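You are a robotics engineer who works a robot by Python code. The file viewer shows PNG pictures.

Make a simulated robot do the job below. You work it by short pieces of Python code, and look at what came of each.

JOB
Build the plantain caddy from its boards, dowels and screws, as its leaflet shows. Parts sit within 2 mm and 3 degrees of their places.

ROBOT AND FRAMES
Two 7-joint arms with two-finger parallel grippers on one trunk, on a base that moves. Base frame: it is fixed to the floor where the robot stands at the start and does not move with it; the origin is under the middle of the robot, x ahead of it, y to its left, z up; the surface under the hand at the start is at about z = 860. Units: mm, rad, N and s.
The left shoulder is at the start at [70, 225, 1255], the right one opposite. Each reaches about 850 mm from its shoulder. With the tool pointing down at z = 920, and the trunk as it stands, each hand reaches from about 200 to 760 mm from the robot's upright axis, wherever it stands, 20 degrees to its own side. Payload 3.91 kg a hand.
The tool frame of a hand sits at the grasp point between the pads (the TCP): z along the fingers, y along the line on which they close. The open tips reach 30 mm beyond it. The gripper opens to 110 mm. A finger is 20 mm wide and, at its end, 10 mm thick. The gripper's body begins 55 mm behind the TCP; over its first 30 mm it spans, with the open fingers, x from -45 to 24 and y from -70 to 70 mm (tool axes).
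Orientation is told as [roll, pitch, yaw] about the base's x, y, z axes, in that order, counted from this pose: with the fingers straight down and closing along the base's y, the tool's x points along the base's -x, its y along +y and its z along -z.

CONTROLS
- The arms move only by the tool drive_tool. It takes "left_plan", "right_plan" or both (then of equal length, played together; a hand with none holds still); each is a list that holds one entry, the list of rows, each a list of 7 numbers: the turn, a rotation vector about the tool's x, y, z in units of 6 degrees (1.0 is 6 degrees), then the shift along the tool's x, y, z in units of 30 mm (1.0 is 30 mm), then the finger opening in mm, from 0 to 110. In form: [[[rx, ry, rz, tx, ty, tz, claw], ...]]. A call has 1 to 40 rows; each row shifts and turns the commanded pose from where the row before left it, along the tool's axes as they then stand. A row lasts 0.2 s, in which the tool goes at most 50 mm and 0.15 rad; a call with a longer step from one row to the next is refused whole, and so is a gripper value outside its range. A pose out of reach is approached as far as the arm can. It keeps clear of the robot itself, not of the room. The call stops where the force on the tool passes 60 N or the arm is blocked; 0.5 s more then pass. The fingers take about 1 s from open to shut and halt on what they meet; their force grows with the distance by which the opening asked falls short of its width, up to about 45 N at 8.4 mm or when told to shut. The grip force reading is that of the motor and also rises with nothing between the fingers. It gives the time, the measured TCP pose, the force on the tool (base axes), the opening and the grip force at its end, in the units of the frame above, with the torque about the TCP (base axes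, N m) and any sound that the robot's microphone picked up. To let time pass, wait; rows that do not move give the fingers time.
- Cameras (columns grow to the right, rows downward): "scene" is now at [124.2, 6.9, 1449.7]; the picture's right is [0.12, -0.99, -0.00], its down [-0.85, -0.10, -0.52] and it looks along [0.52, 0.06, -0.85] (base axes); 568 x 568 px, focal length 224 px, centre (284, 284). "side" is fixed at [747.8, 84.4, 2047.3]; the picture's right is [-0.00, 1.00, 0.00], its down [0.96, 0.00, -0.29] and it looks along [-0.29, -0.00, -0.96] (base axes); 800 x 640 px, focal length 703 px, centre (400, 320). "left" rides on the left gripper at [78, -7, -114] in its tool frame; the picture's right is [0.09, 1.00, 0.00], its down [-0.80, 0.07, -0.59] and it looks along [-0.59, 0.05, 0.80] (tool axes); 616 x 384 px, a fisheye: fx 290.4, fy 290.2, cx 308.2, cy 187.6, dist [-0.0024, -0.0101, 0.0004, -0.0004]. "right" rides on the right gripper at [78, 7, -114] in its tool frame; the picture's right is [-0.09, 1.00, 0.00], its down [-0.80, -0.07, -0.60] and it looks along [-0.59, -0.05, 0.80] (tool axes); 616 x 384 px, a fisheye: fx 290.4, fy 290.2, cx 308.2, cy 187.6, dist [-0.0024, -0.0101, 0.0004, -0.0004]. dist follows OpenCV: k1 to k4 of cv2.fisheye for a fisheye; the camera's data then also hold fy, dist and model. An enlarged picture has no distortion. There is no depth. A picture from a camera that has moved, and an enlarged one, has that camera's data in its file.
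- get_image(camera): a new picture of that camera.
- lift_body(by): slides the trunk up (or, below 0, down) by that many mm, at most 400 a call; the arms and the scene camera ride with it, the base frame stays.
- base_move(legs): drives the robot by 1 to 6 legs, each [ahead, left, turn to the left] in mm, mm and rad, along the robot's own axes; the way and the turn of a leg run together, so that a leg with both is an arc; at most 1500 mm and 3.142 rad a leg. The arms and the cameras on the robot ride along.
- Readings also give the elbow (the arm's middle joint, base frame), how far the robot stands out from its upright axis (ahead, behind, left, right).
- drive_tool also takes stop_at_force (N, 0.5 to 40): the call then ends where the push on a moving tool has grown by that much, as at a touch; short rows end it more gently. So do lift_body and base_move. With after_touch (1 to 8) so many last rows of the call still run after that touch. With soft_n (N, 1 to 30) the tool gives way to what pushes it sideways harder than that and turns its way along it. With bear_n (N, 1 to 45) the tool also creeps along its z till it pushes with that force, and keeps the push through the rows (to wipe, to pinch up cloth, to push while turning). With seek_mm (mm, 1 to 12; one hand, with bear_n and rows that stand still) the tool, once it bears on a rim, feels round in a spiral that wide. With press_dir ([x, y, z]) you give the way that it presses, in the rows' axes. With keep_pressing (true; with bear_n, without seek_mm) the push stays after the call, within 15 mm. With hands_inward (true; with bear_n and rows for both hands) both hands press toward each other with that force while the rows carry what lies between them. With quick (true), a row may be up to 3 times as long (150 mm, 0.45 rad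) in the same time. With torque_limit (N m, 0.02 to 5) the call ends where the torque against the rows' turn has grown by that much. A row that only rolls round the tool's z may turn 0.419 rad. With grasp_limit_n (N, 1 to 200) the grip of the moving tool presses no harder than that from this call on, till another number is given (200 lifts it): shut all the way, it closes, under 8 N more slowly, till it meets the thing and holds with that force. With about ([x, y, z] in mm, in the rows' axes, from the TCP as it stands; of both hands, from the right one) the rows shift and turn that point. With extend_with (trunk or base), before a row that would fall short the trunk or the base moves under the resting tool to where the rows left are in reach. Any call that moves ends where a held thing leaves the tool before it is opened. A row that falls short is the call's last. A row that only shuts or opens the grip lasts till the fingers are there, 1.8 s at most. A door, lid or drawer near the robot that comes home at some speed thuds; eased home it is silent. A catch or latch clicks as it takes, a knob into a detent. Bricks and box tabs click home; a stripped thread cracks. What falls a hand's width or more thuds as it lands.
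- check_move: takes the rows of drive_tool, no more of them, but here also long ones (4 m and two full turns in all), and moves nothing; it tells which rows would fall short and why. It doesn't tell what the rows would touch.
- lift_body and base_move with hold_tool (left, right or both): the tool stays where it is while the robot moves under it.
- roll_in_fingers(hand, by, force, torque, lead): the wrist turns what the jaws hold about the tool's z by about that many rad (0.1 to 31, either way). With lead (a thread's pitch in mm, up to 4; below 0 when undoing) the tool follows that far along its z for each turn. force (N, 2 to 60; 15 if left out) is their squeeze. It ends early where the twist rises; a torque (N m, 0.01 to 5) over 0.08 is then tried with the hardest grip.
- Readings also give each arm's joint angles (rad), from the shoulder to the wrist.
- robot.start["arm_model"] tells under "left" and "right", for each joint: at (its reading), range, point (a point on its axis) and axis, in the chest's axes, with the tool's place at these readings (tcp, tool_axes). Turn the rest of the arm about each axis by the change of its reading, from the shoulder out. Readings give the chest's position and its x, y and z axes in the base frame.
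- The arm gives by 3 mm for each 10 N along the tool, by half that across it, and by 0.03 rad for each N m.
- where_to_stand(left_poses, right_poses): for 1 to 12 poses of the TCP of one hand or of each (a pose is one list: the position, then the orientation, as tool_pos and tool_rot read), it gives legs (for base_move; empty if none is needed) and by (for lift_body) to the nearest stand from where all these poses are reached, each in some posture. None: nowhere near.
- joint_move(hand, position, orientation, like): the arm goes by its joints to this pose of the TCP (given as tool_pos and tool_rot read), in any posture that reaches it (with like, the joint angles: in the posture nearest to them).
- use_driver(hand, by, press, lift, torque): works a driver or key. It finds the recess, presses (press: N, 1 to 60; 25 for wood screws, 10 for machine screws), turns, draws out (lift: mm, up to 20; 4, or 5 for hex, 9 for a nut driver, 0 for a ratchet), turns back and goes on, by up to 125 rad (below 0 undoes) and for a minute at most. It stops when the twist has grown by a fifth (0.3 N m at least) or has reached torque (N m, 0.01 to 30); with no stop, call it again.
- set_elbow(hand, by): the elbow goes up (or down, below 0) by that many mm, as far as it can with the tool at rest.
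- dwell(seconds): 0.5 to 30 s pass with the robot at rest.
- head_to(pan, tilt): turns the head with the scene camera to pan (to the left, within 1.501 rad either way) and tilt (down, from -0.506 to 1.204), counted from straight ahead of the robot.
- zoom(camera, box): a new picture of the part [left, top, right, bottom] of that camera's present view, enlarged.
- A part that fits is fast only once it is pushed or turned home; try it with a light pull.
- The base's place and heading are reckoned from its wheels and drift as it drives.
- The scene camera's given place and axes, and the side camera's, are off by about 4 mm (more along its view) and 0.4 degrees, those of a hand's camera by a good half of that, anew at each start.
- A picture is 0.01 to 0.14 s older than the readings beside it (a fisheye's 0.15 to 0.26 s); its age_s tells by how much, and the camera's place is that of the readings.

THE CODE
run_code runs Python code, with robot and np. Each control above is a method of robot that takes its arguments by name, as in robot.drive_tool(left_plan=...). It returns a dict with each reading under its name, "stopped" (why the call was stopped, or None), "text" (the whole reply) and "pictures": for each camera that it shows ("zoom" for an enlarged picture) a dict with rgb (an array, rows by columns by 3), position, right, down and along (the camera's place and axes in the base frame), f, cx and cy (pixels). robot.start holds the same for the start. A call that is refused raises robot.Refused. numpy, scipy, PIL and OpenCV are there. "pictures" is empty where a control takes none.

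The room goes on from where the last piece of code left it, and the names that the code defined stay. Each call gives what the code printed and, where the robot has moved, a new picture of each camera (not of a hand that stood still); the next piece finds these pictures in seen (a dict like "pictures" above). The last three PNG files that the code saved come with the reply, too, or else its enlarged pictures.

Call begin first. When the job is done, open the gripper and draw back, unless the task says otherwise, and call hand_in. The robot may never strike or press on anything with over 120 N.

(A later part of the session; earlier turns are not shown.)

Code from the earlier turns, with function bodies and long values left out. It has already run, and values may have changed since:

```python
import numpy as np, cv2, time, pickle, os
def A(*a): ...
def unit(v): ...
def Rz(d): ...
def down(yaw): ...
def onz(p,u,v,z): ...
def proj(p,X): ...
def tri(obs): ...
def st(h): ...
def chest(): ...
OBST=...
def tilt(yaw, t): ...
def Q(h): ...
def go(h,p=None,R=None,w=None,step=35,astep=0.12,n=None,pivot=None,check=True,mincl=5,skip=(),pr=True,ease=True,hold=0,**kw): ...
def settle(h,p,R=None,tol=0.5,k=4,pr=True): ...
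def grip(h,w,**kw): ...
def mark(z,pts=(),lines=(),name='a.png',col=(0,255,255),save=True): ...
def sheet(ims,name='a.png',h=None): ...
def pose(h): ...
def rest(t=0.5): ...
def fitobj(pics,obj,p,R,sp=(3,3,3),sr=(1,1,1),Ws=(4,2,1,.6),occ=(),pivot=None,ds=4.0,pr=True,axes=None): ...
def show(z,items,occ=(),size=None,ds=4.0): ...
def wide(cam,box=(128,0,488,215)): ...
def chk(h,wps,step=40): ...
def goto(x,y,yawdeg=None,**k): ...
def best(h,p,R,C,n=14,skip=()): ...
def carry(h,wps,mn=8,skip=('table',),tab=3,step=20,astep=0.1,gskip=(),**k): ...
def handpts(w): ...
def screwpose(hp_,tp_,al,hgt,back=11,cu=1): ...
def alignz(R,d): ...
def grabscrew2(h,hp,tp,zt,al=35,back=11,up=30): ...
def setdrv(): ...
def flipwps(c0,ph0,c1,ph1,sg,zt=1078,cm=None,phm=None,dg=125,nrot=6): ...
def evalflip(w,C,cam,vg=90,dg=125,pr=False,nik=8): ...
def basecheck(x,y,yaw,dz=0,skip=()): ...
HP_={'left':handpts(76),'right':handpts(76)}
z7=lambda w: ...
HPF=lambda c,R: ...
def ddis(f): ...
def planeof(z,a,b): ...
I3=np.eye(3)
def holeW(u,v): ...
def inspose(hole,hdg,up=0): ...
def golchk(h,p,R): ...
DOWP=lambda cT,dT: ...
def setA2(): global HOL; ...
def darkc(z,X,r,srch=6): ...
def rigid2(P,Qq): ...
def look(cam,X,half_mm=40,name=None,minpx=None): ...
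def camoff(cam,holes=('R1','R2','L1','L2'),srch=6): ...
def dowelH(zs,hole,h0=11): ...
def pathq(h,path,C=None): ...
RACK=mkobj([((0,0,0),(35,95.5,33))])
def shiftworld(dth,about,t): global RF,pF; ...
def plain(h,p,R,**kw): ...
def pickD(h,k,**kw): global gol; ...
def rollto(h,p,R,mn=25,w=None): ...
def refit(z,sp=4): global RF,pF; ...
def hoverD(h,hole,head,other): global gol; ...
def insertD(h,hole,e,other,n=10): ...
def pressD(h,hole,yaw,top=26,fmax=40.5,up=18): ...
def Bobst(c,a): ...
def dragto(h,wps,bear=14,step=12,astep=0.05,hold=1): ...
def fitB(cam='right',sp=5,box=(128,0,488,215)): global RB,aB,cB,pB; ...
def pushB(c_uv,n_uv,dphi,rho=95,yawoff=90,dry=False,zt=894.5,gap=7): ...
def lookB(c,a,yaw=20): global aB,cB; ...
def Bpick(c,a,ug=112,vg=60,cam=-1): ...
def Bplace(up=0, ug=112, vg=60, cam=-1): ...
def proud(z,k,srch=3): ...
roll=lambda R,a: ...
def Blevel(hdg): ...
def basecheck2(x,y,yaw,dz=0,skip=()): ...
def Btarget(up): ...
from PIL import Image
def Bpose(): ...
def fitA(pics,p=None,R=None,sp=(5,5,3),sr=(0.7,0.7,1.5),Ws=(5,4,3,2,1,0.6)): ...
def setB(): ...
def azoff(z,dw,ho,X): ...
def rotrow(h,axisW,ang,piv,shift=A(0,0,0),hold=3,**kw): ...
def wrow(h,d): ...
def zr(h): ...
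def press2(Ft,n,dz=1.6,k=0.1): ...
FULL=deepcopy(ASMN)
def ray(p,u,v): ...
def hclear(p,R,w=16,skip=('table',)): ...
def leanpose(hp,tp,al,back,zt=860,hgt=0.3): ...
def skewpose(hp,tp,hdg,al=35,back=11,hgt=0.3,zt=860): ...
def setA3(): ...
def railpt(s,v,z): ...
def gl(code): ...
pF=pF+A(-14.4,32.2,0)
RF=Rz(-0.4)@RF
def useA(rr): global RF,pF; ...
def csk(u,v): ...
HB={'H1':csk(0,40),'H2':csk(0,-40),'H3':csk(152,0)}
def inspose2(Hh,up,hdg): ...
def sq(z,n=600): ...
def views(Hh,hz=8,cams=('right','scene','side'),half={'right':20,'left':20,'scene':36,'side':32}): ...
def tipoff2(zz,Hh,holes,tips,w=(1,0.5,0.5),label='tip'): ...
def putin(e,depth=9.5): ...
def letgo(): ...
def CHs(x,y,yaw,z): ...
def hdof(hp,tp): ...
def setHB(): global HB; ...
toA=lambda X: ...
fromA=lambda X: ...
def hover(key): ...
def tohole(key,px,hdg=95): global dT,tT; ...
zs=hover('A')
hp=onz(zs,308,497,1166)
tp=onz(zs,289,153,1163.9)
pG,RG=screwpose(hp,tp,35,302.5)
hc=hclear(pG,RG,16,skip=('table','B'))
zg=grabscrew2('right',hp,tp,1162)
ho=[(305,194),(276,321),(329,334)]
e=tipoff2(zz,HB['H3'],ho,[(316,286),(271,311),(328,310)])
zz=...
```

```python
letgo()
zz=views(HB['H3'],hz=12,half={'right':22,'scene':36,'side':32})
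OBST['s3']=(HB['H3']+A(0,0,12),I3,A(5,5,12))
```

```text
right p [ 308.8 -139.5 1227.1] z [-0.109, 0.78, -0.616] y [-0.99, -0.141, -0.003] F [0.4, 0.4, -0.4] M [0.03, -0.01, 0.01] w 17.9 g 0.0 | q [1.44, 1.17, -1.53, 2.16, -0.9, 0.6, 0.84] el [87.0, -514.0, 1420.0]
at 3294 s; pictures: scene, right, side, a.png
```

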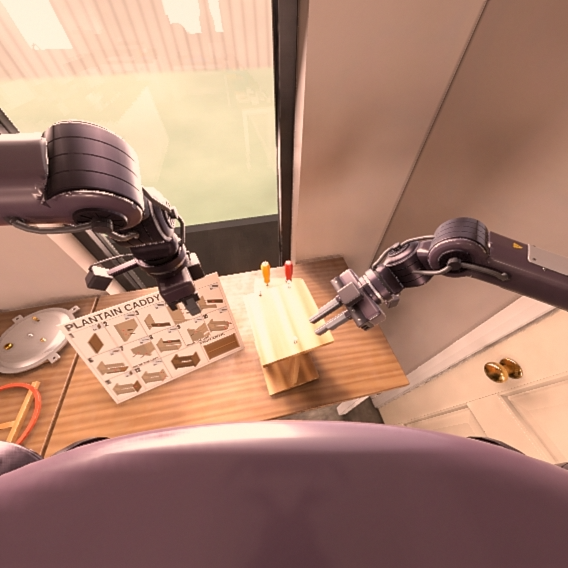

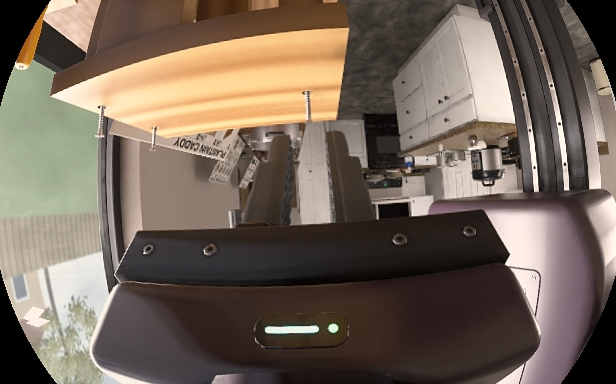

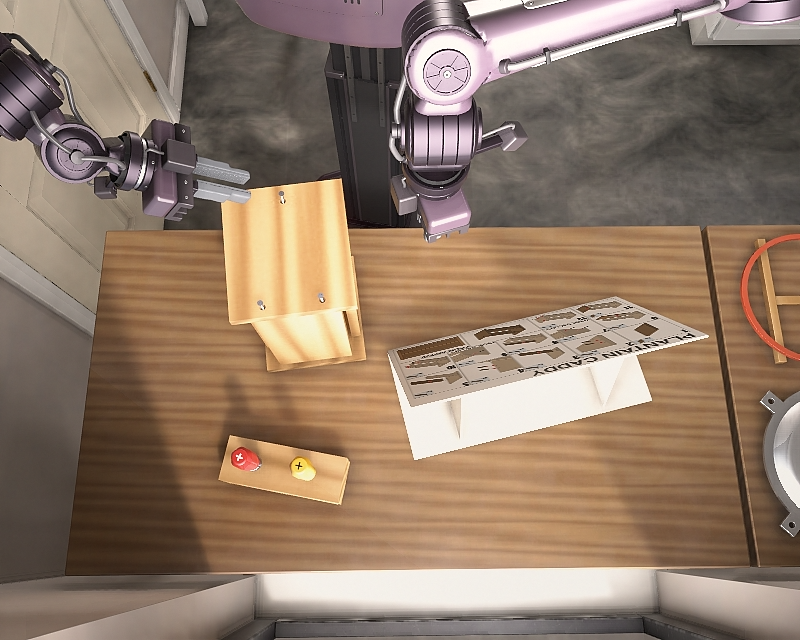

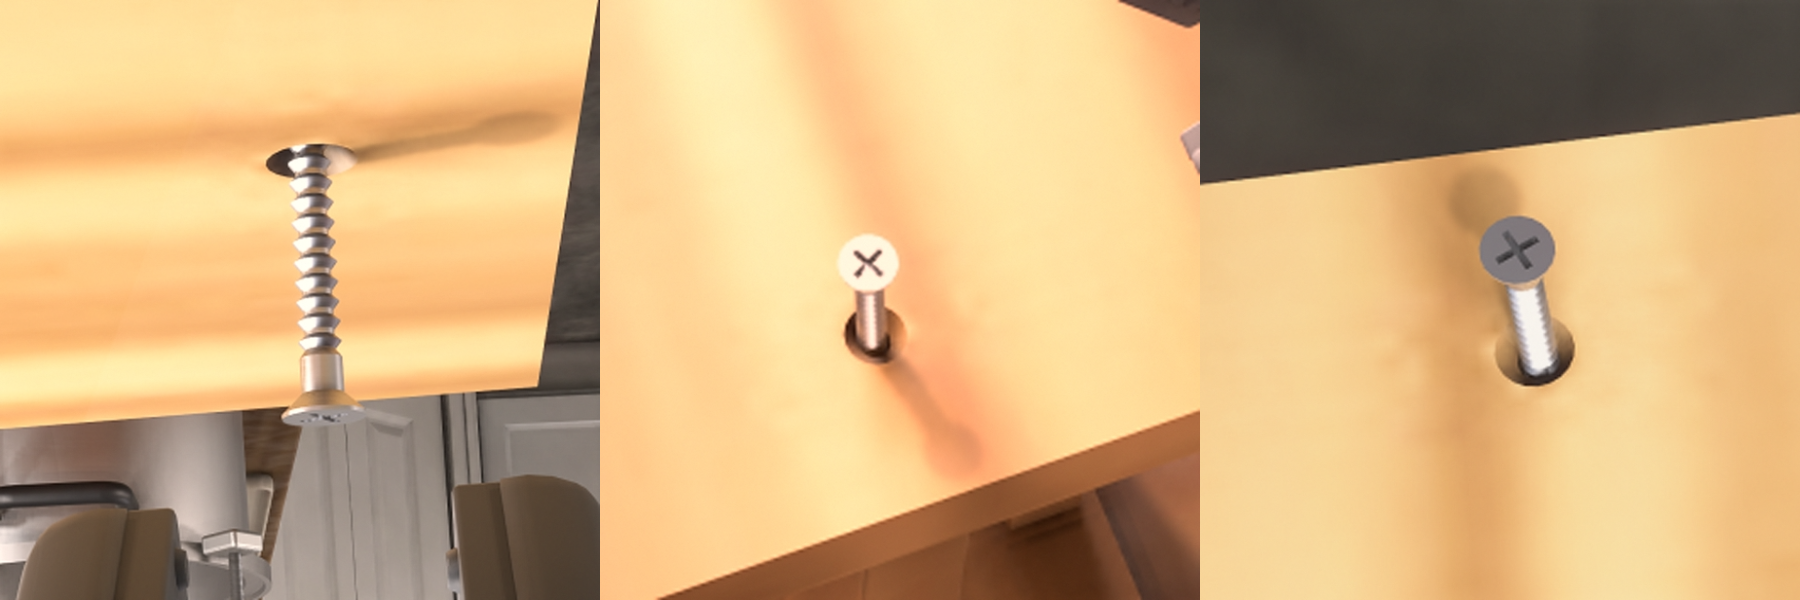

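```python
eh3=tipoff2(zz,HB['H3'],[(311,160),(275,333),(335,350)],[(323,416),(268,263),(317,250)],label='head')
p,R=pose('right')
carry('right',[(p+A(10,-30,50),R),(A(430,-230,1290),tilt(110,20)),(A(450,-220,1290),down(130))],mn=10,step=30)
print(basecheck(105,6,-19,0), basecheck2(105,6,-19,0))
r=goto(105,6,-19); print(r['stopped'])
rest(0.8); st('left'); st('right')
zL=wide('left',box=(20,20,400,230)); zR=wide('right',box=(150,0,560,230))
sheet([show(zL,[(FULL,pF,RF)]),show(zR,[(FULL,pF,RF),(RACK,A(*OBST['rack'][0][:2],894),OBST['rack'][1])])],'a.png')
```

```text
head [ 0.14  1.9  22.95] res [0.15, 0.32, 0.08]
gate ([(45, 'B'), (47, 's3'), (73, 'hand')], 1207)
right p [ 450.4 -219.4 1289.9] z [-0.001, -0.002, -1.0] y [-0.762, -0.647, 0.002] F [0.0, 0.8, 0.6] M [0.0, 0.0, 0.04] w 17.9 g 0.1 | q [2.26, 0.44, -2.15, 1.67, -1.27, 0.58, 0.24] el [199.0, -378.0, 1602.0] 
{'left': ((161, 's216'), (161, 's216')), 'right': ((178, 's116'), (183, 'wallR5'))} {'left': (95, 'B'), 'right': (114, 'B')}
base [100.6, 9.0, -0.329] chest [109.6, 9.1, 1432.8] None
None
left p [ 513.9   68.4 1278.4] z [-0.001, -0.004, -1.0] y [0.984, 0.181, -0.002] F [-0.3, 0.5, 0.7] M [0.01, 0.01, -0.01] w 16.1 g 0.0 | q [2.41, 0.85, -2.09, 2.27, -1.34, 0.49, 1.84] el [448.0, 355.0, 1585.0] 
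right p [ 539.3 -282.5 1287.9] z [-0.001, -0.001, -1.0] y [-0.846, -0.533, 0.001] F [-0.5, -0.7, 0.2] M [0.02, -0.01, -0.02] w 17.9 g 0.1 | q [2.26, 0.44, -2.15, 1.67, -1.27, 0.58, 0.25] el [268.0, -404.0, 1603.0]
at 3302 s; pictures: scene, right, left, side, a.png
```

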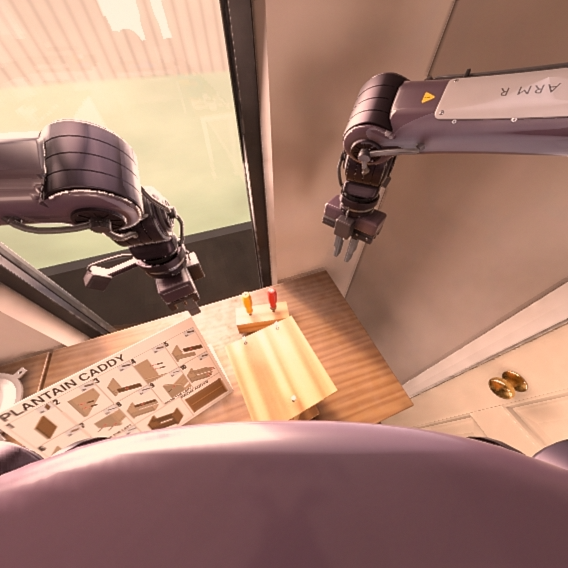

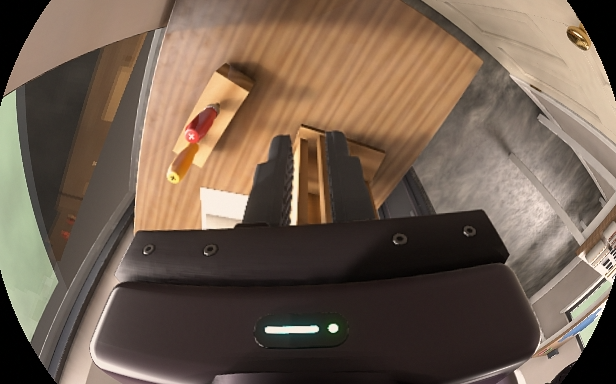

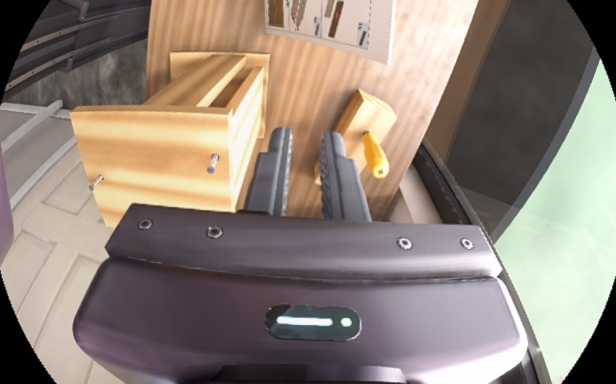

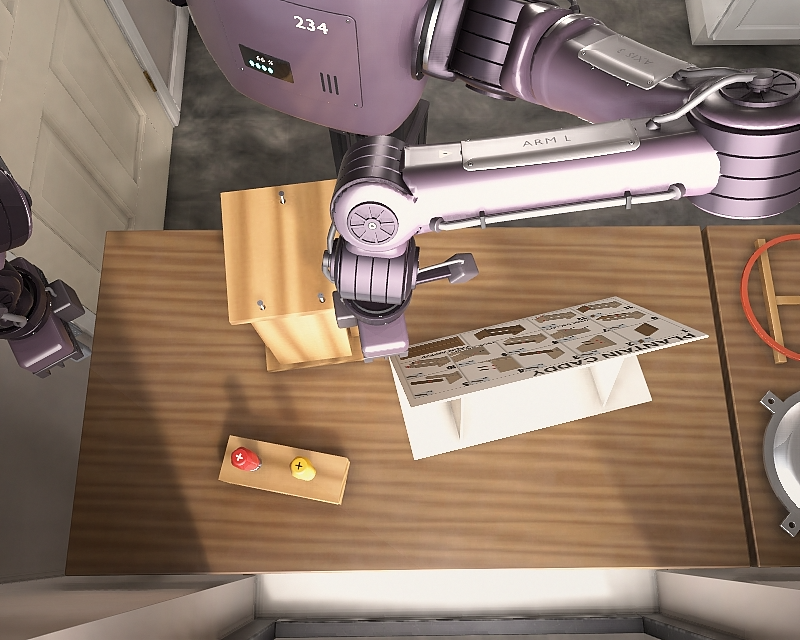

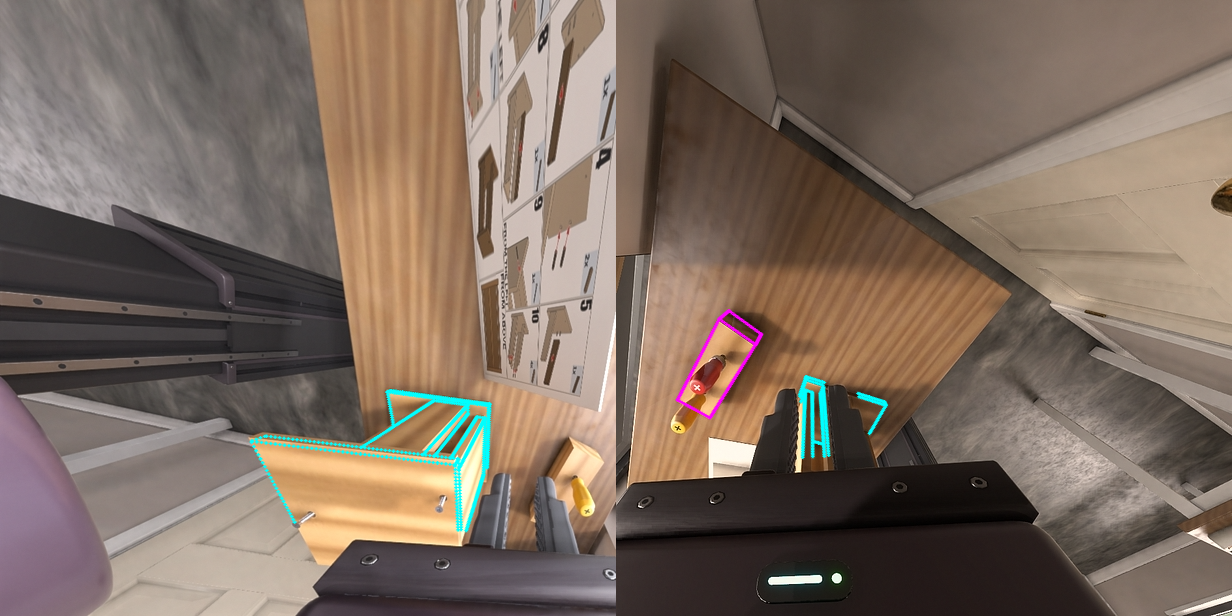

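```python
zd1=look('right',A(638,-135,1000),75)
HP_['right']=handpts(52); grip('right',52)
wps=[(A(620,-160,1230),down(125)),(A(640,-134,1135),down(125))]
chk('right',wps)
carry('right',wps,mn=15,step=30)
rest(0.8)
zd2=look('right',A(638,-135,1010),70)
zd3=sq(look('side',A(638,-135,1000),70))
sheet([zd1['rgb'],zd2['rgb']],'a.png')
```

```text
7 every row is in reach {'ok': True, 'cl': (108, 'B15'), 'sc': 97, 'mg': 0.23}
gate ([(45, 'drivers'), (94, 'B'), (111, 'wallF')], 1105)
right p [ 641.2 -133.5 1134.1] z [-0.003, -0.001, -1.0] y [-0.821, -0.571, 0.003] F [-0.9, 0.4, -0.6] M [0.0, -0.02, 0.01] w 51.9 g 0.1 | q [1.82, -0.14, -2.19, 1.07, -1.09, 0.52, 0.33] el [390.0, -263.0, 1498.0]
at 3308 s; pictures: scene, right, side, a.png
```

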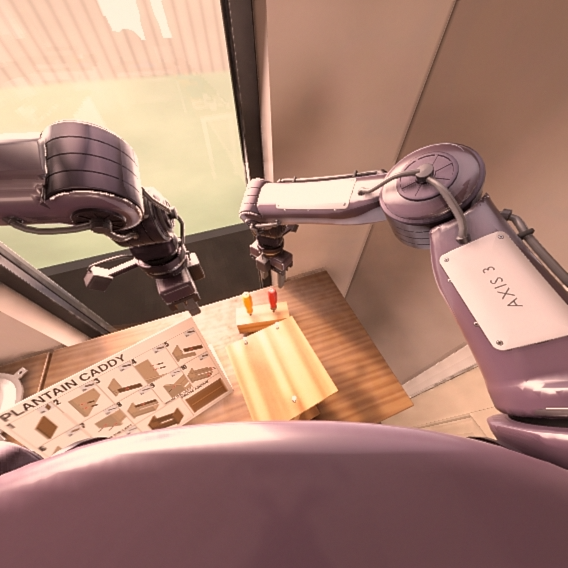

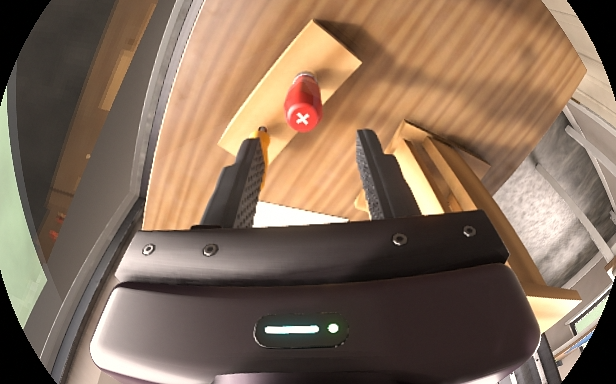

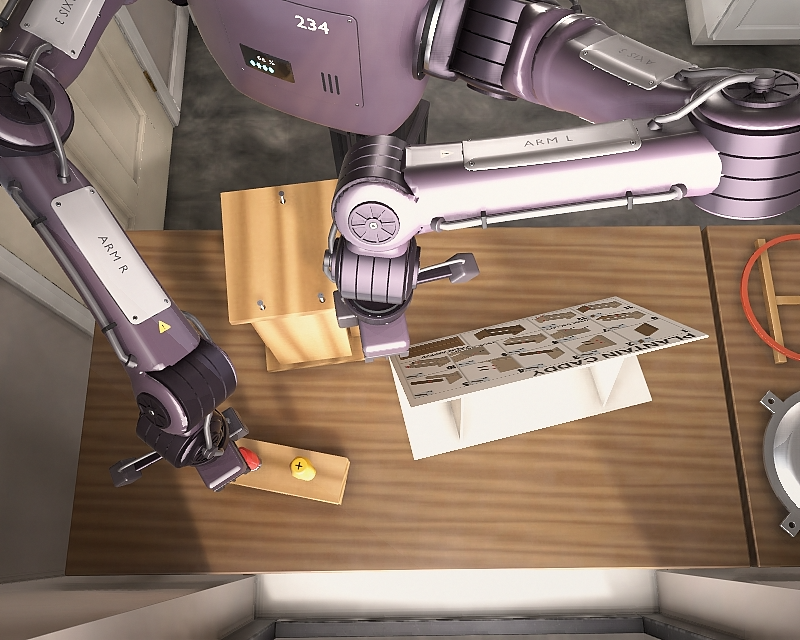

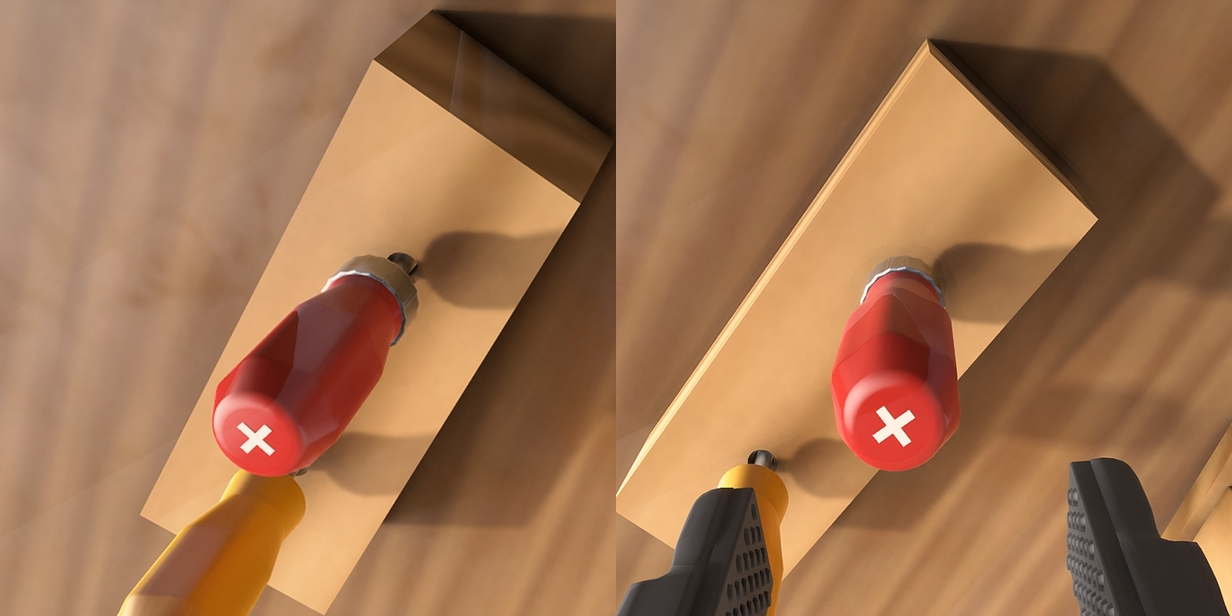

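```python
top,res=tri([(zd1,255,439),(zd2,277,427)]); print(top,res)
rk=fitobj([zd1,zd2],RACK,A(*OBST['rack'][0][:2],894),OBST['rack'][1],sp=(3,3,2),sr=(0.05,0.05,1),Ws=(3,2,1,0.6),ds=3.0)
print(rk[0])
RACKH=onz(zd1,402,266,rk[0][2]+33); print(RACKH)
shaft=onz(zd1,401,265,rk[0][2]+33)
col,res=tri([(zd1,364,313),(zd2,286,307)]); print(col,res)
ax=unit(top-shaft); print(ax, unit(top-col))
im=[mark(z,pts=[top,shaft,shaft+ax*30],save=False) for z in (zd1,zd2)]
sheet(im,'a.png')
```

```text
[ 643.76 -129.33 1055.36] [0.04 0.04]
fit n [227, 296] in 0.85 d [1.23 2.12 2.28] rot [-0.02 -0.15  0.02] sd [0.02 0.03 0.12] [0.03 0.03 0.01]
[647.72 -87.56 896.28]
[ 640.71 -130.84  929.28]
[ 642.15 -129.61  966.48] [0.78 0.78]
[0.02 0.01 1.  ] [0.02 0.   1.  ]
at 3308 s; pictures: a.png
```

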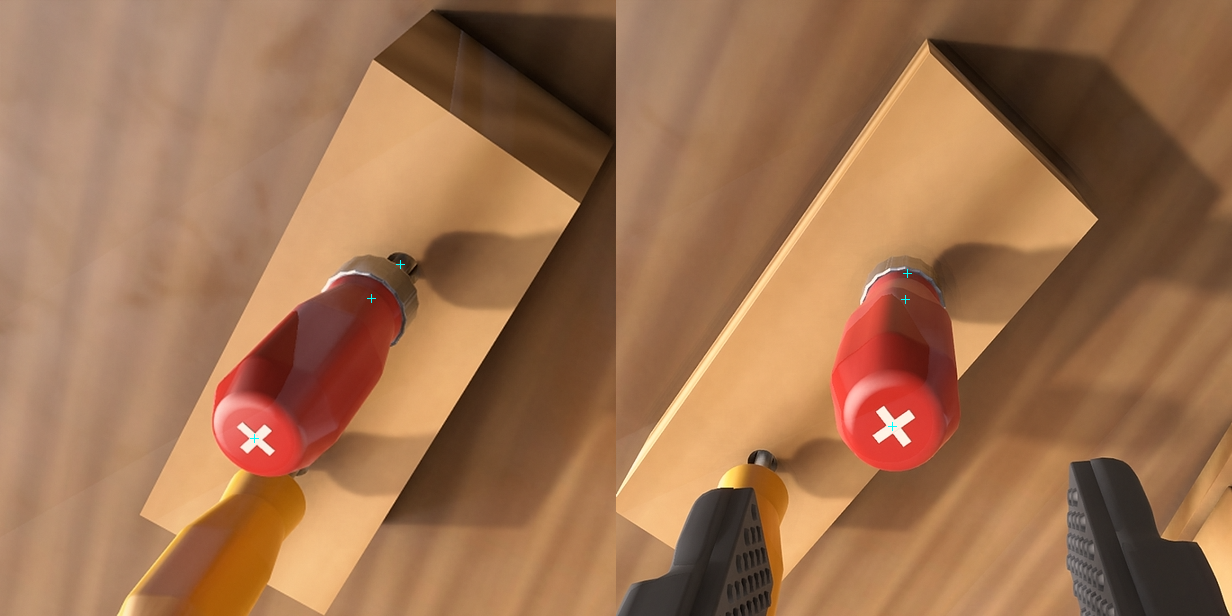

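```python
ax=unit(ax+unit(top-col)); Rd=alignz(down(125),-ax); pd=top-54*ax
RKrel=RACKH-rk[0]; print(RKrel)
OBST['rack']=(A(*rk[0][:2],893),rk[1],A(37,97,35)); 
ycen=A(*(2*rk[0]-RACKH)[:2],992)
OBST['drivers']=(ycen,I3,A(17,17,68))
go('right',pd+ax*90,Rd,step=15,check=False,hold=2); settle('right',pd+ax*90,Rd,tol=0.5)
r=go('right',pd+ax*8,Rd,step=10,check=False,stop_at_force=4,hold=2)
if not r['stopped']:
    r=go('right',pd,Rd,step=2.5,check=False,stop_at_force=3,hold=2)
    rest(0.6); st('right')
    print(pose('right')[0]-pd)
```

```text
[ -7.02 -43.28  33.  ]
right p [ 644.9 -128.  1092. ] z [-0.023, -0.008, -1.0] y [-0.817, -0.575, 0.023] F [0.0, 0.3, -0.7] M [0.01, 0.01, 0.01] w 51.9 g 0.1 | q [1.67, -0.19, -2.15, 0.91, -1.16, 0.44, 0.22] el [397.0, -255.0, 1451.0] 
right p [ 644.1 -129.  1091.6] z [-0.021, -0.006, -1.0] y [-0.818, -0.575, 0.021] F [0.2, 0.2, 0.0] M [-0.05, 0.05, 0.01] w 51.9 g 0.0 | q [1.67, -0.19, -2.15, 0.9, -1.16, 0.45, 0.21] el [396.0, -251.0, 1450.0] 
right p [ 644.3 -129.5 1009.3] z [-0.015, -0.009, -1.0] y [-0.823, -0.568, 0.017] F [1.0, 0.4, -0.4] M [0.07, 0.01, 0.01] w 51.9 g 0.0 | q [1.46, -0.26, -2.2, 0.7, -1.09, 0.38, 0.15] el [392.0, -230.0, 1389.0] 
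right p [ 641.2 -129.1 1001.5] z [-0.016, -0.011, -1.0] y [-0.818, -0.575, 0.019] F [-0.9, -0.1, 0.5] M [-0.02, -0.01, -0.02] w 51.9 g 0.1 | q [1.45, -0.26, -2.21, 0.69, -1.08, 0.37, 0.14] el [398.0, -230.0, 1386.0] 
right p [ 641.3 -129.2 1001.6] z [-0.016, -0.011, -1.0] y [-0.818, -0.575, 0.019] F [-0.5, -0.6, -0.4] M [0.03, 0.01, 0.0] w 51.9 g 0.0 | q [1.45, -0.26, -2.21, 0.69, -1.08, 0.37, 0.14] el [398.0, -230.0, 1386.0] 
[-1.4   0.57  0.22]
at 3318 s; pictures: scene, right, side
```

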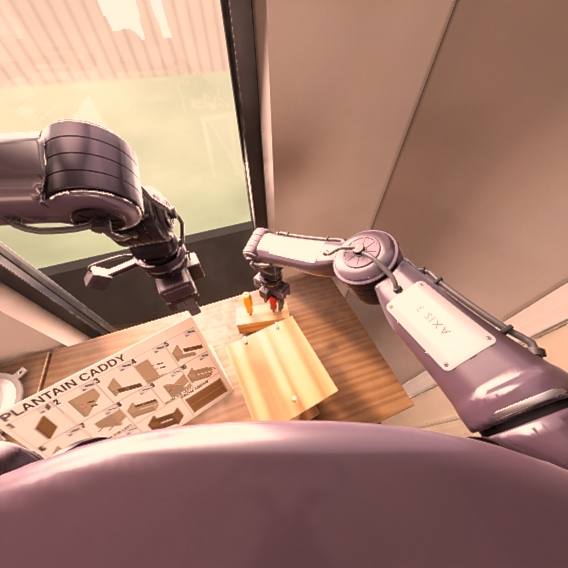

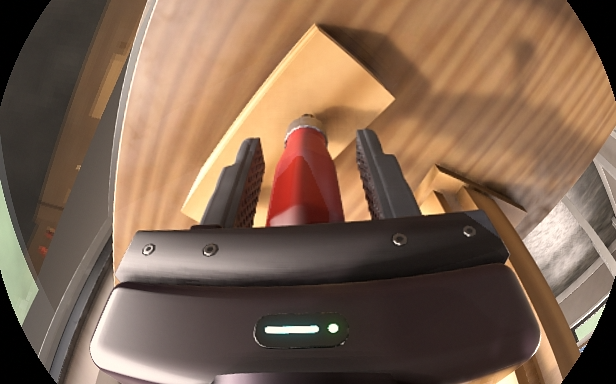

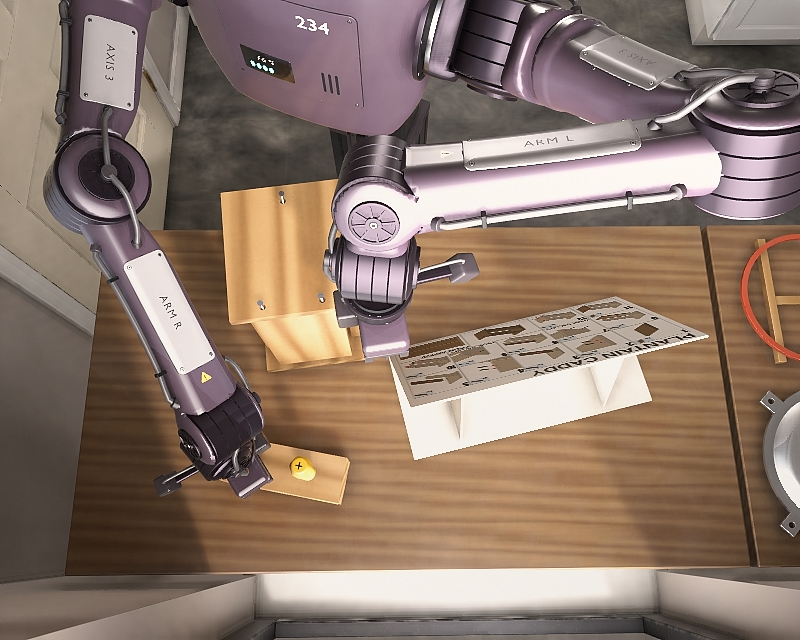

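```python
settle('right',pd,Rd,tol=0.4,k=5)
print(pose('right')[0]-pd)
grip('right',0); rest(0.6); st('right')
p,R=pose('right')
r=go('right',p-R[:,2]*85,R,step=8,check=False,stop_at_force=6,hold=2)
setdrv(); rest(0.7); st('right')
p,R=pose('right')
zt1=look('right',p+R@A(0,0,125),22); zt2=sq(look('scene',p+R@A(0,0,110),45))
sheet([zt1['rgb'],zt2['rgb']],'a.png'); print(proj(zt1,p+R@A(0,0,136)))
```

```text
right p [ 643.5 -129.8 1001.7] z [-0.02, -0.005, -1.0] y [-0.822, -0.57, 0.019] F [0.5, -0.8, -0.1] M [0.02, 0.0, 0.02] w 51.9 g 0.0 | q [1.44, -0.27, -2.22, 0.66, -1.08, 0.39, 0.13] el [393.0, -225.0, 1384.0] 
[ 0.8  -0.03  0.32]
right p [ 643.3 -129.7 1001.4] z [-0.024, -0.006, -1.0] y [-0.822, -0.569, 0.023] F [-0.5, 0.4, 0.4] M [0.04, -0.03, 0.04] w 26.6 g 45.3 | q [1.44, -0.28, -2.22, 0.65, -1.09, 0.4, 0.13] el [392.0, -225.0, 1385.0] 
right p [ 645.5 -129.7 1086.8] z [-0.024, -0.006, -1.0] y [-0.821, -0.571, 0.023] F [-0.3, -0.5, -0.6] M [0.01, 0.02, 0.04] w 26.6 g 44.5 | q [1.63, -0.18, -2.09, 0.86, -1.21, 0.39, 0.16] el [398.0, -251.0, 1439.0] 
right p [ 645.5 -129.7 1086.6] z [-0.024, -0.006, -1.0] y [-0.822, -0.569, 0.023] F [-0.2, -0.4, -0.3] M [0.0, 0.02, -0.02] w 26.6 g 45.2 | q [1.63, -0.18, -2.09, 0.86, -1.21, 0.39, 0.16] el [398.0, -251.0, 1439.0] 
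[312.96 283.66]
at 3328 s; pictures: scene, right, side, a.png
```

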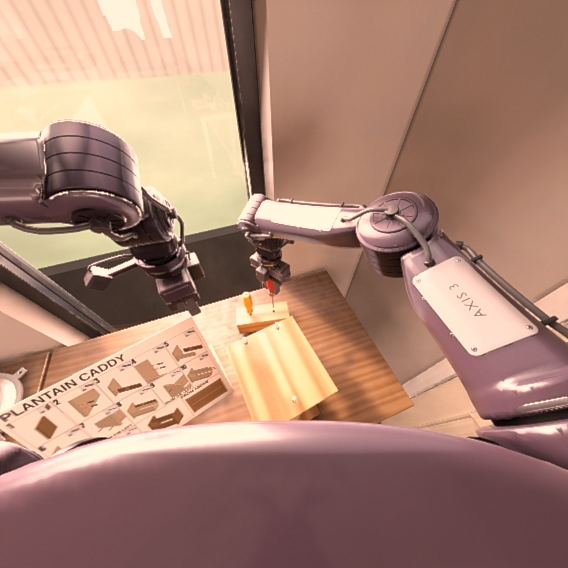

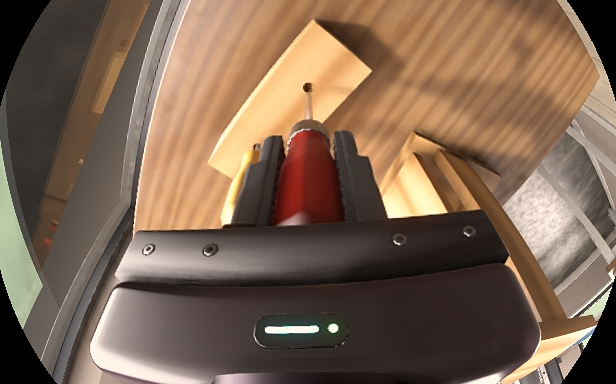

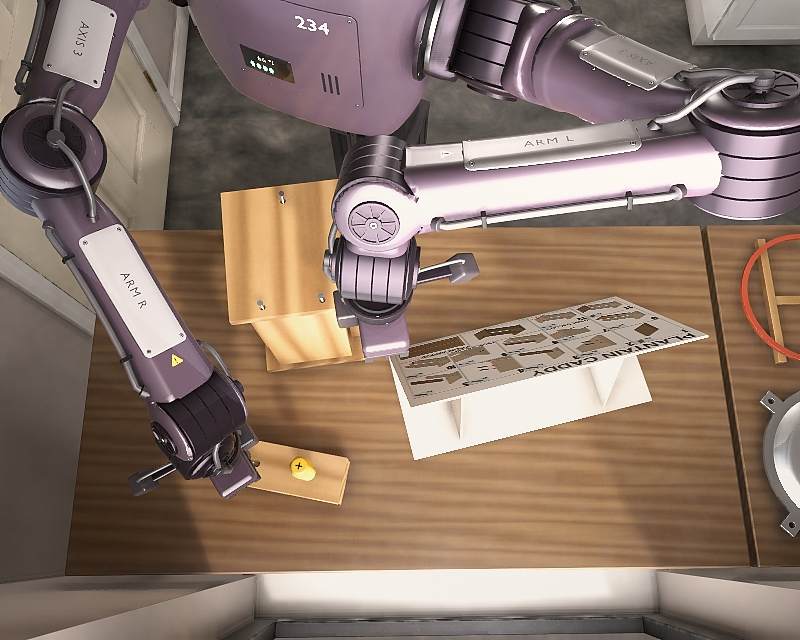

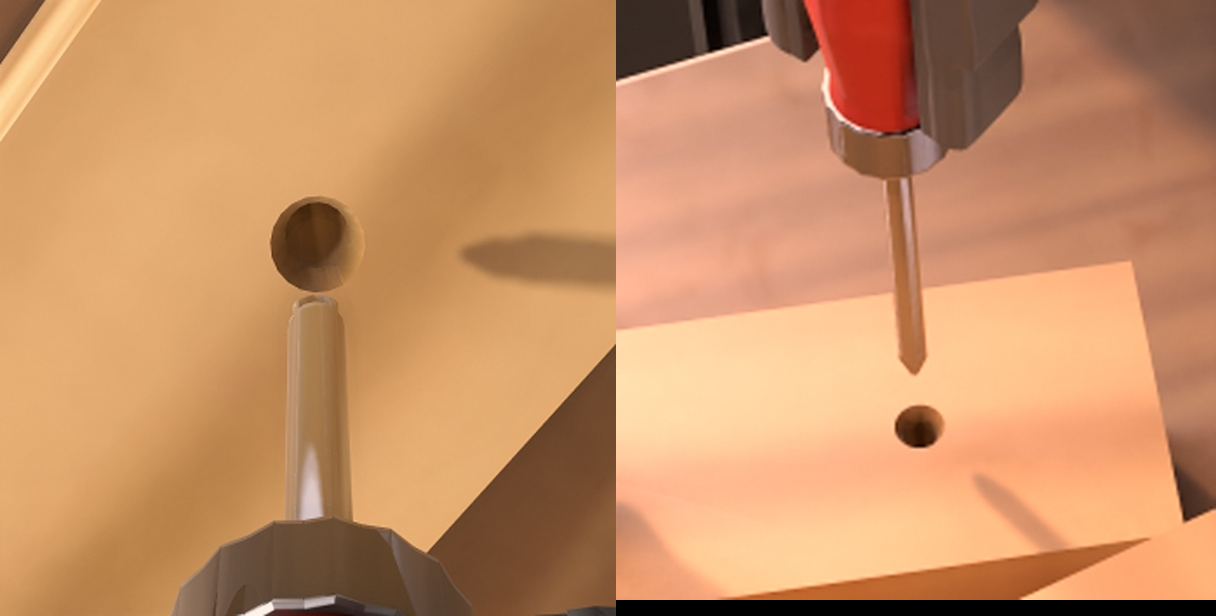

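```python
RACKH=onz(zt1,317,243,928.5); print(RACKH); RKrel=RACKH-rk[0]
p,R=pose('right')
wps=[(p+A(0,0,60),R),(A(620,-170,1260),down(125)),(A(560,-200,1350),down(125))]
chk('right',wps)
carry('right',wps,mn=12,step=30)
print(basecheck(-22,10,-10.7,0), basecheck2(-22,10,-10.7,0))
bc=basecheck2(-22,10,-10.7,0)
if min(bc['left'][0],bc['right'][0])>20:
    r=goto(-22,10,-10.7); print(r['stopped'])
rest(0.8); st('left'); st('right')
```

```text
[ 640.17 -128.87  928.5 ]
9 every row is in reach {'ok': True, 'cl': (108, 'B15'), 'sc': 101, 'mg': 0.02}
gate ([(27, 'rack'), (47, 'drivers'), (95, 'B')], 955)
right p [ 559.7 -201.3 1348.1] z [-0.004, -0.005, -1.0] y [-0.815, -0.579, 0.006] F [-0.3, -0.1, -1.4] M [-0.02, 0.0, 0.0] w 26.6 g 44.9 | q [2.36, 0.2, -2.1, 1.52, -1.3, 0.78, 0.27] el [291.0, -336.0, 1637.0] 
{'left': ((164, 's216'), (194, 's219')), 'right': ((202, 'wallF18'), (222, 's116'))} {'left': (96, 'B'), 'right': (41, 's1')}
base [-22.3, 10.4, -0.187] chest [-18.9, 10.7, 1431.3] None
None
left p [ 379.9  125.1 1278.8] z [0.001, -0.006, -1.0] y [0.95, 0.313, -0.001] F [0.0, -0.8, 0.2] M [0.01, 0.0, 0.02] w 16.1 g 0.1 | q [2.41, 0.85, -2.09, 2.27, -1.34, 0.49, 1.84] el [279.0, 399.0, 1583.0] 
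right p [ 463.3 -138.3 1350.1] z [-0.001, -0.001, -1.0] y [-0.73, -0.683, 0.001] F [0.2, 0.3, -0.7] M [0.0, -0.02, 0.01] w 26.6 g 44.7 | q [2.36, 0.21, -2.1, 1.52, -1.29, 0.78, 0.27] el [212.0, -307.0, 1637.0]
at 3335 s; pictures: scene, right, left, side
```

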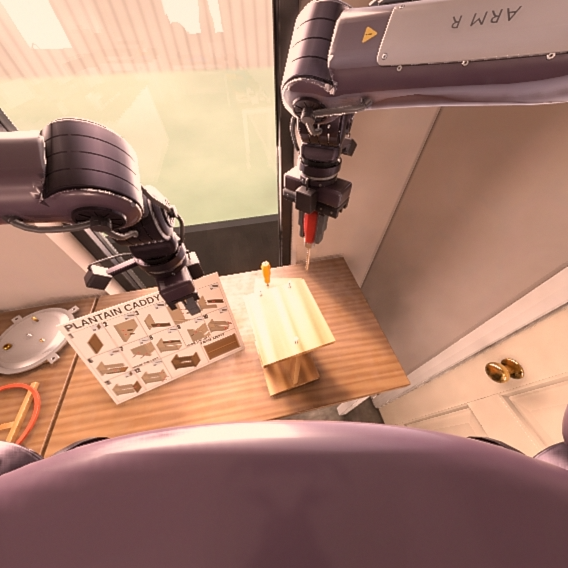

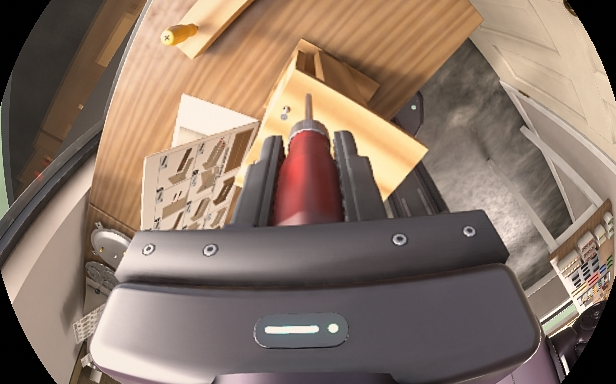

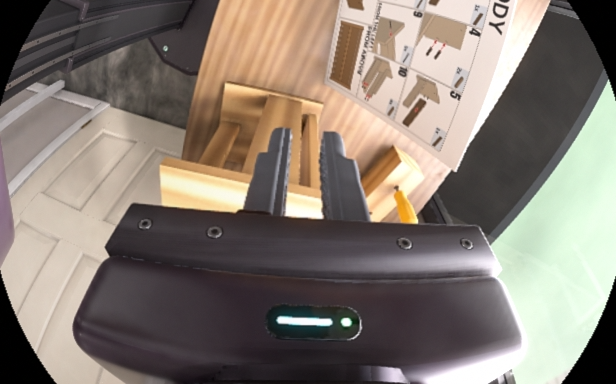

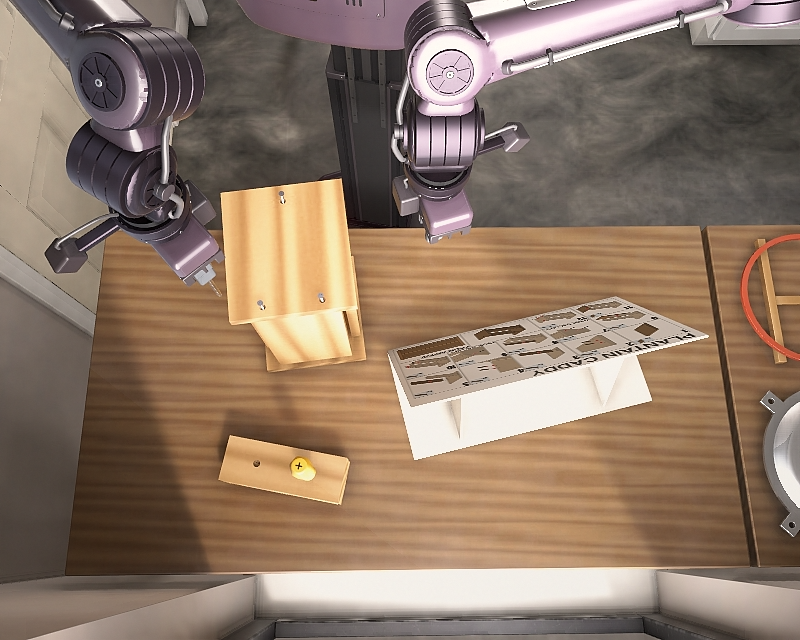

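```python
zL=wide('left',box=(120,20,460,230)); zR=wide('right',box=(200,0,460,230))
rr=fitobj([zR,zL],FULL,pF,RF,sp=(4,4,0.5),sr=(0.2,0.2,1),Ws=(4,3,2,1,0.6),ds=3.0,pivot=A(58,0,150)); useA(rr)
def setS():
    setHB()
    for k,kk in (('s1','H1'),('s2','H2'),('s3','H3')): OBST[k]=(HB[kk]+A(0,0,12),I3,A(5,5,12))
setS()
hdgL=np.degrees(np.arctan2(RF[1,1],RF[0,1])); print(hdgL)
RL=tilt(hdgL,90)@Rz(180)
tipL=railpt(-1,67.5,1127); pLg=tipL-RL[:,2]*30
HP_['left']=handpts(78)
print(pLg,hclear(pLg,RL,78),best('left',pLg,RL,chest(),n=8))
carry('left',[(A(365,150,1230),tilt(hdgL,60))],mn=15,step=30)
rollto('left',A(362,150,1190),tilt(hdgL,80)@Rz(180),w=78)
wl=[(pLg-RL[:,2]*70,RL),(pLg-RL[:,2]*28,RL)]
chk('left',wl+[(pLg,RL)])
carry('left',wl,mn=10,step=20); settle('left',*wl[-1])
rest(0.8)
zL=wide('left',box=(130,0,480,230))
rr=fitobj([zL],FULL,pF,RF,sp=(3,3,0.5),sr=(0.2,0.2,0.7),Ws=(3,2,1,0.6),ds=3.0,pivot=A(58,-73,250))
print(rr[0]+rr[1]@A(58,-73,250), pF+RF@A(58,-73,250))
Image.fromarray(show(zL,[(FULL,rr[0],rr[1])])).save('a.png')
```

```text
fit n [1006, 796] in 0.47 d [-1.8   2.56 -0.47] rot [0.06 0.21 0.03] sd [0.14 0.11 0.07] [0.01 0.01 0.01]
pF [453.14 -54.34 876.  ] -171.74785300830425 dz -1.8
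-81.74785300830426
[ 381.75   33.82 1127.  ] [(6, 'botb'), (7, 'rail-1'), (9, 'B')] (0.43, [-0.16, 1.01, -0.5, 1.96, -0.3, 0.61, -2.58], (67, 'B16'), 147)
gate ([(100, 'chest'), (114, 'B'), (128, 'rail-1')], 1192)
left p [ 365.1  149.  1229.1] z [0.123, -0.855, -0.504] y [0.99, 0.142, 0.001] F [0.4, 0.4, 0.2] M [0.04, 0.0, -0.02] w 16.1 g 0.1 | q [2.13, 1.97, -2.23, 2.37, -0.85, 0.48, 0.91] el [68.0, 510.0, 1369.0] 
[(True, 0.15, np.float64(-3.1401067354777332), 4, (102, 'chest'), {'ok': True, 'cl': (128, 'leaf18'), 'sc': 113, 'mg': 0.12}), (False, np.float64(0.020000000000000018), np.float64(-3.143078571701853), -4, (102, 'chest'), {'ok': False, 'cl': (70, 'leaf19'), 'sc': 111, 'mg': 0.02})]
left p [ 361.2  149.5 1191.7] z [0.143, -0.976, -0.166] y [-0.989, -0.145, -0.001] F [0.2, -0.9, -0.4] M [-0.05, 0.0, 0.01] w 77.3 g 0.1 | q [1.49, 1.8, -2.19, 2.21, -0.07, 0.76, -2.31] el [96.0, 518.0, 1426.0] 
6 every row is in reach {'ok': True, 'cl': (67, 'B15'), 'sc': 128, 'mg': 0.11}
gate ([(14, 'B'), (16, 'rail-1'), (34, 'botb')], 1080)
left p [ 378.1   61.  1124.5] z [0.148, -0.989, 0.001] y [-0.989, -0.148, -0.002] F [0.3, 0.0, 0.0] M [-0.02, -0.02, -0.01] w 77.3 g 0.0 | q [1.04, 1.26, -2.1, 1.96, 0.56, 0.64, -2.19] el [230.0, 476.0, 1369.0] 
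left p [ 376.2   60.  1129.2] z [0.15, -0.989, 0.002] y [-0.989, -0.15, 0.001] F [-0.2, 0.4, 0.7] M [0.01, 0.01, 0.04] w 77.3 g 0.1 | q [1.04, 1.26, -2.09, 1.97, 0.56, 0.64, -2.19] el [227.0, 475.0, 1371.0] 
fit n [406] in 0.82 d [ 0.17 -0.24 -1.94] rot [-0.01 -0.12  0.15] sd [0.21 0.27 0.08] [0.01 0.01 0.03]
[ 383.42   10.34 1124.72] [ 385.26    9.58 1126.  ]
at 3353 s; pictures: scene, left, side, a.png
```

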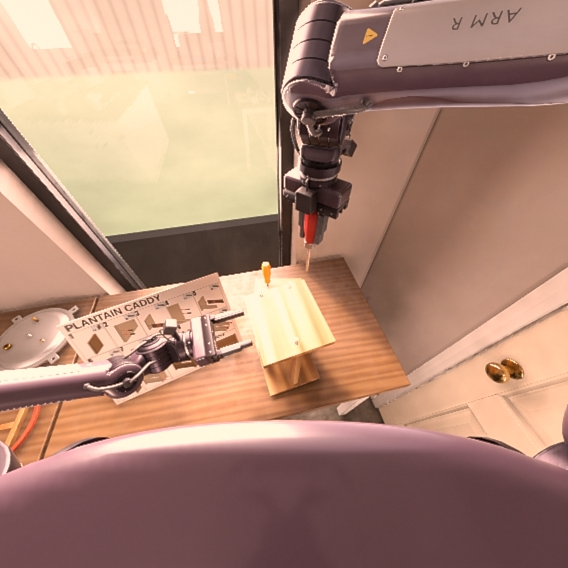

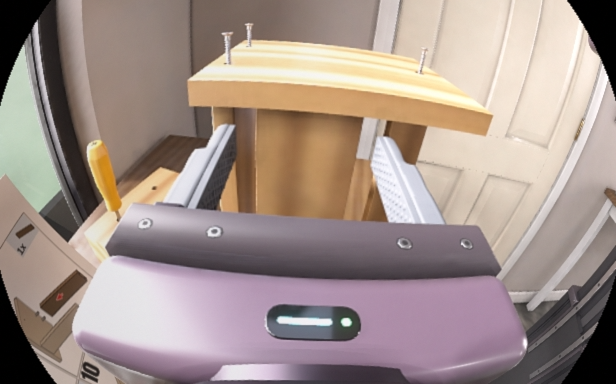

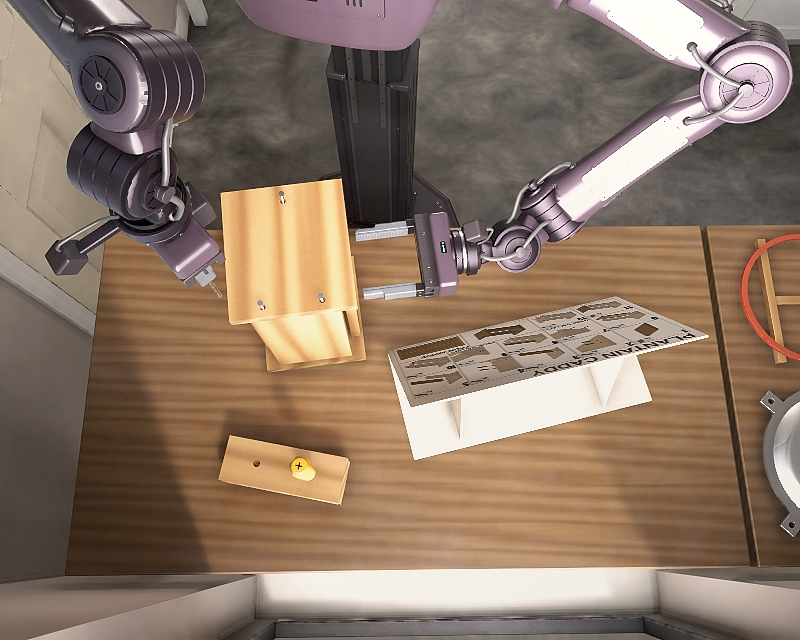

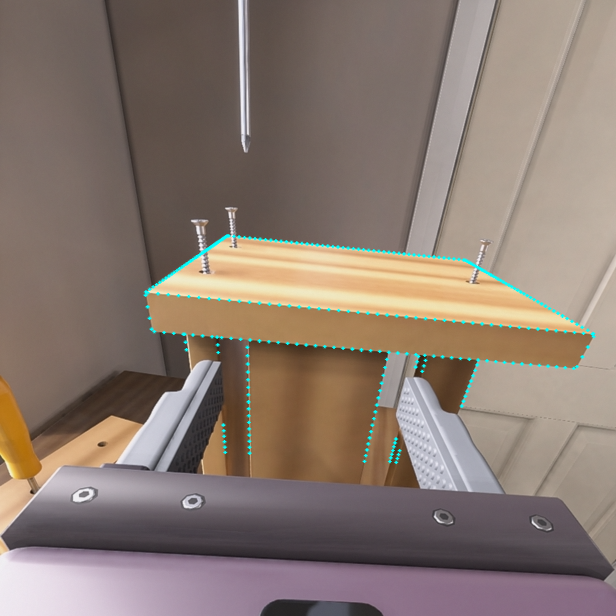

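```python
pg=pLg+A(-1.8,0.7,-4)
go('left',pg-RL[:,2]*22,RL,step=8,check=False,hold=2); settle('left',pg-RL[:,2]*22,RL,tol=0.5)
r=go('left',pg,RL,step=5,check=False,stop_at_force=3,hold=2)
print(r['stopped'])
if not r['stopped']:
    settle('left',pg,RL,tol=0.5,k=2)
    grip('left',0); rest(0.8); st('left')
zL=wide('left',box=(130,0,520,200))
rr=fitobj([zL],FULL,pF,RF,sp=(3,3,0.5),sr=(0.2,0.2,0.7),Ws=(3,2,1,0.6),ds=3.0,pivot=A(58,-73,250))
print(rr[0]+rr[1]@A(58,-73,250), pF+RF@A(58,-73,250))
Image.fromarray(show(zL,[(FULL,rr[0],rr[1])])).save('a.png')
```

```text
left p [ 377.3   57.1 1123. ] z [0.135, -0.991, 0.004] y [-0.991, -0.135, -0.004] F [0.7, -0.2, -0.5] M [0.01, -0.01, -0.01] w 77.3 g 0.1 | q [1.03, 1.24, -2.09, 1.95, 0.57, 0.64, -2.2] el [235.0, 472.0, 1366.0] 
left p [ 376.8   56.5 1123.2] z [0.147, -0.989, 0.007] y [-0.989, -0.147, -0.001] F [0.3, 0.1, 0.5] M [0.0, 0.01, 0.01] w 77.3 g 0.1 | q [1.03, 1.24, -2.09, 1.96, 0.57, 0.63, -2.2] el [234.0, 474.0, 1363.0] 
left p [ 380.1   34.1 1124.9] z [0.145, -0.989, -0.001] y [-0.989, -0.145, -0.003] F [0.2, -0.5, 0.1] M [0.0, -0.03, 0.01] w 77.3 g 0.1 | q [1.02, 1.18, -2.07, 1.95, 0.56, 0.57, -2.2] el [247.0, 464.0, 1360.0] 
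None
left p [ 380.7   33.3 1122.5] z [0.138, -0.99, 0.002] y [-0.99, -0.138, 0.001] F [-0.4, 0.0, -0.1] M [-0.04, 0.01, -0.01] w 77.3 g 0.2 | q [1.02, 1.18, -2.07, 1.94, 0.56, 0.58, -2.2] el [248.0, 462.0, 1357.0] 
left p [ 380.6   33.7 1123. ] z [0.143, -0.99, -0.004] y [-0.99, -0.143, -0.0] F [0.7, 0.5, 0.5] M [0.23, 0.01, 0.0] w 63.8 g 44.9 | q [1.03, 1.19, -2.07, 1.95, 0.55, 0.58, -2.2] el [247.0, 463.0, 1361.0] 
fit n [364] in 0.86 d [ 0.74 -2.38 -1.5 ] rot [-0.08 -0.12  0.34] sd [0.21 0.3  0.08] [0.01 0.01 0.04]
[ 383.68   10.33 1125.06] [ 385.26    9.58 1126.  ]
at 3361 s; pictures: scene, left, side, a.png
```

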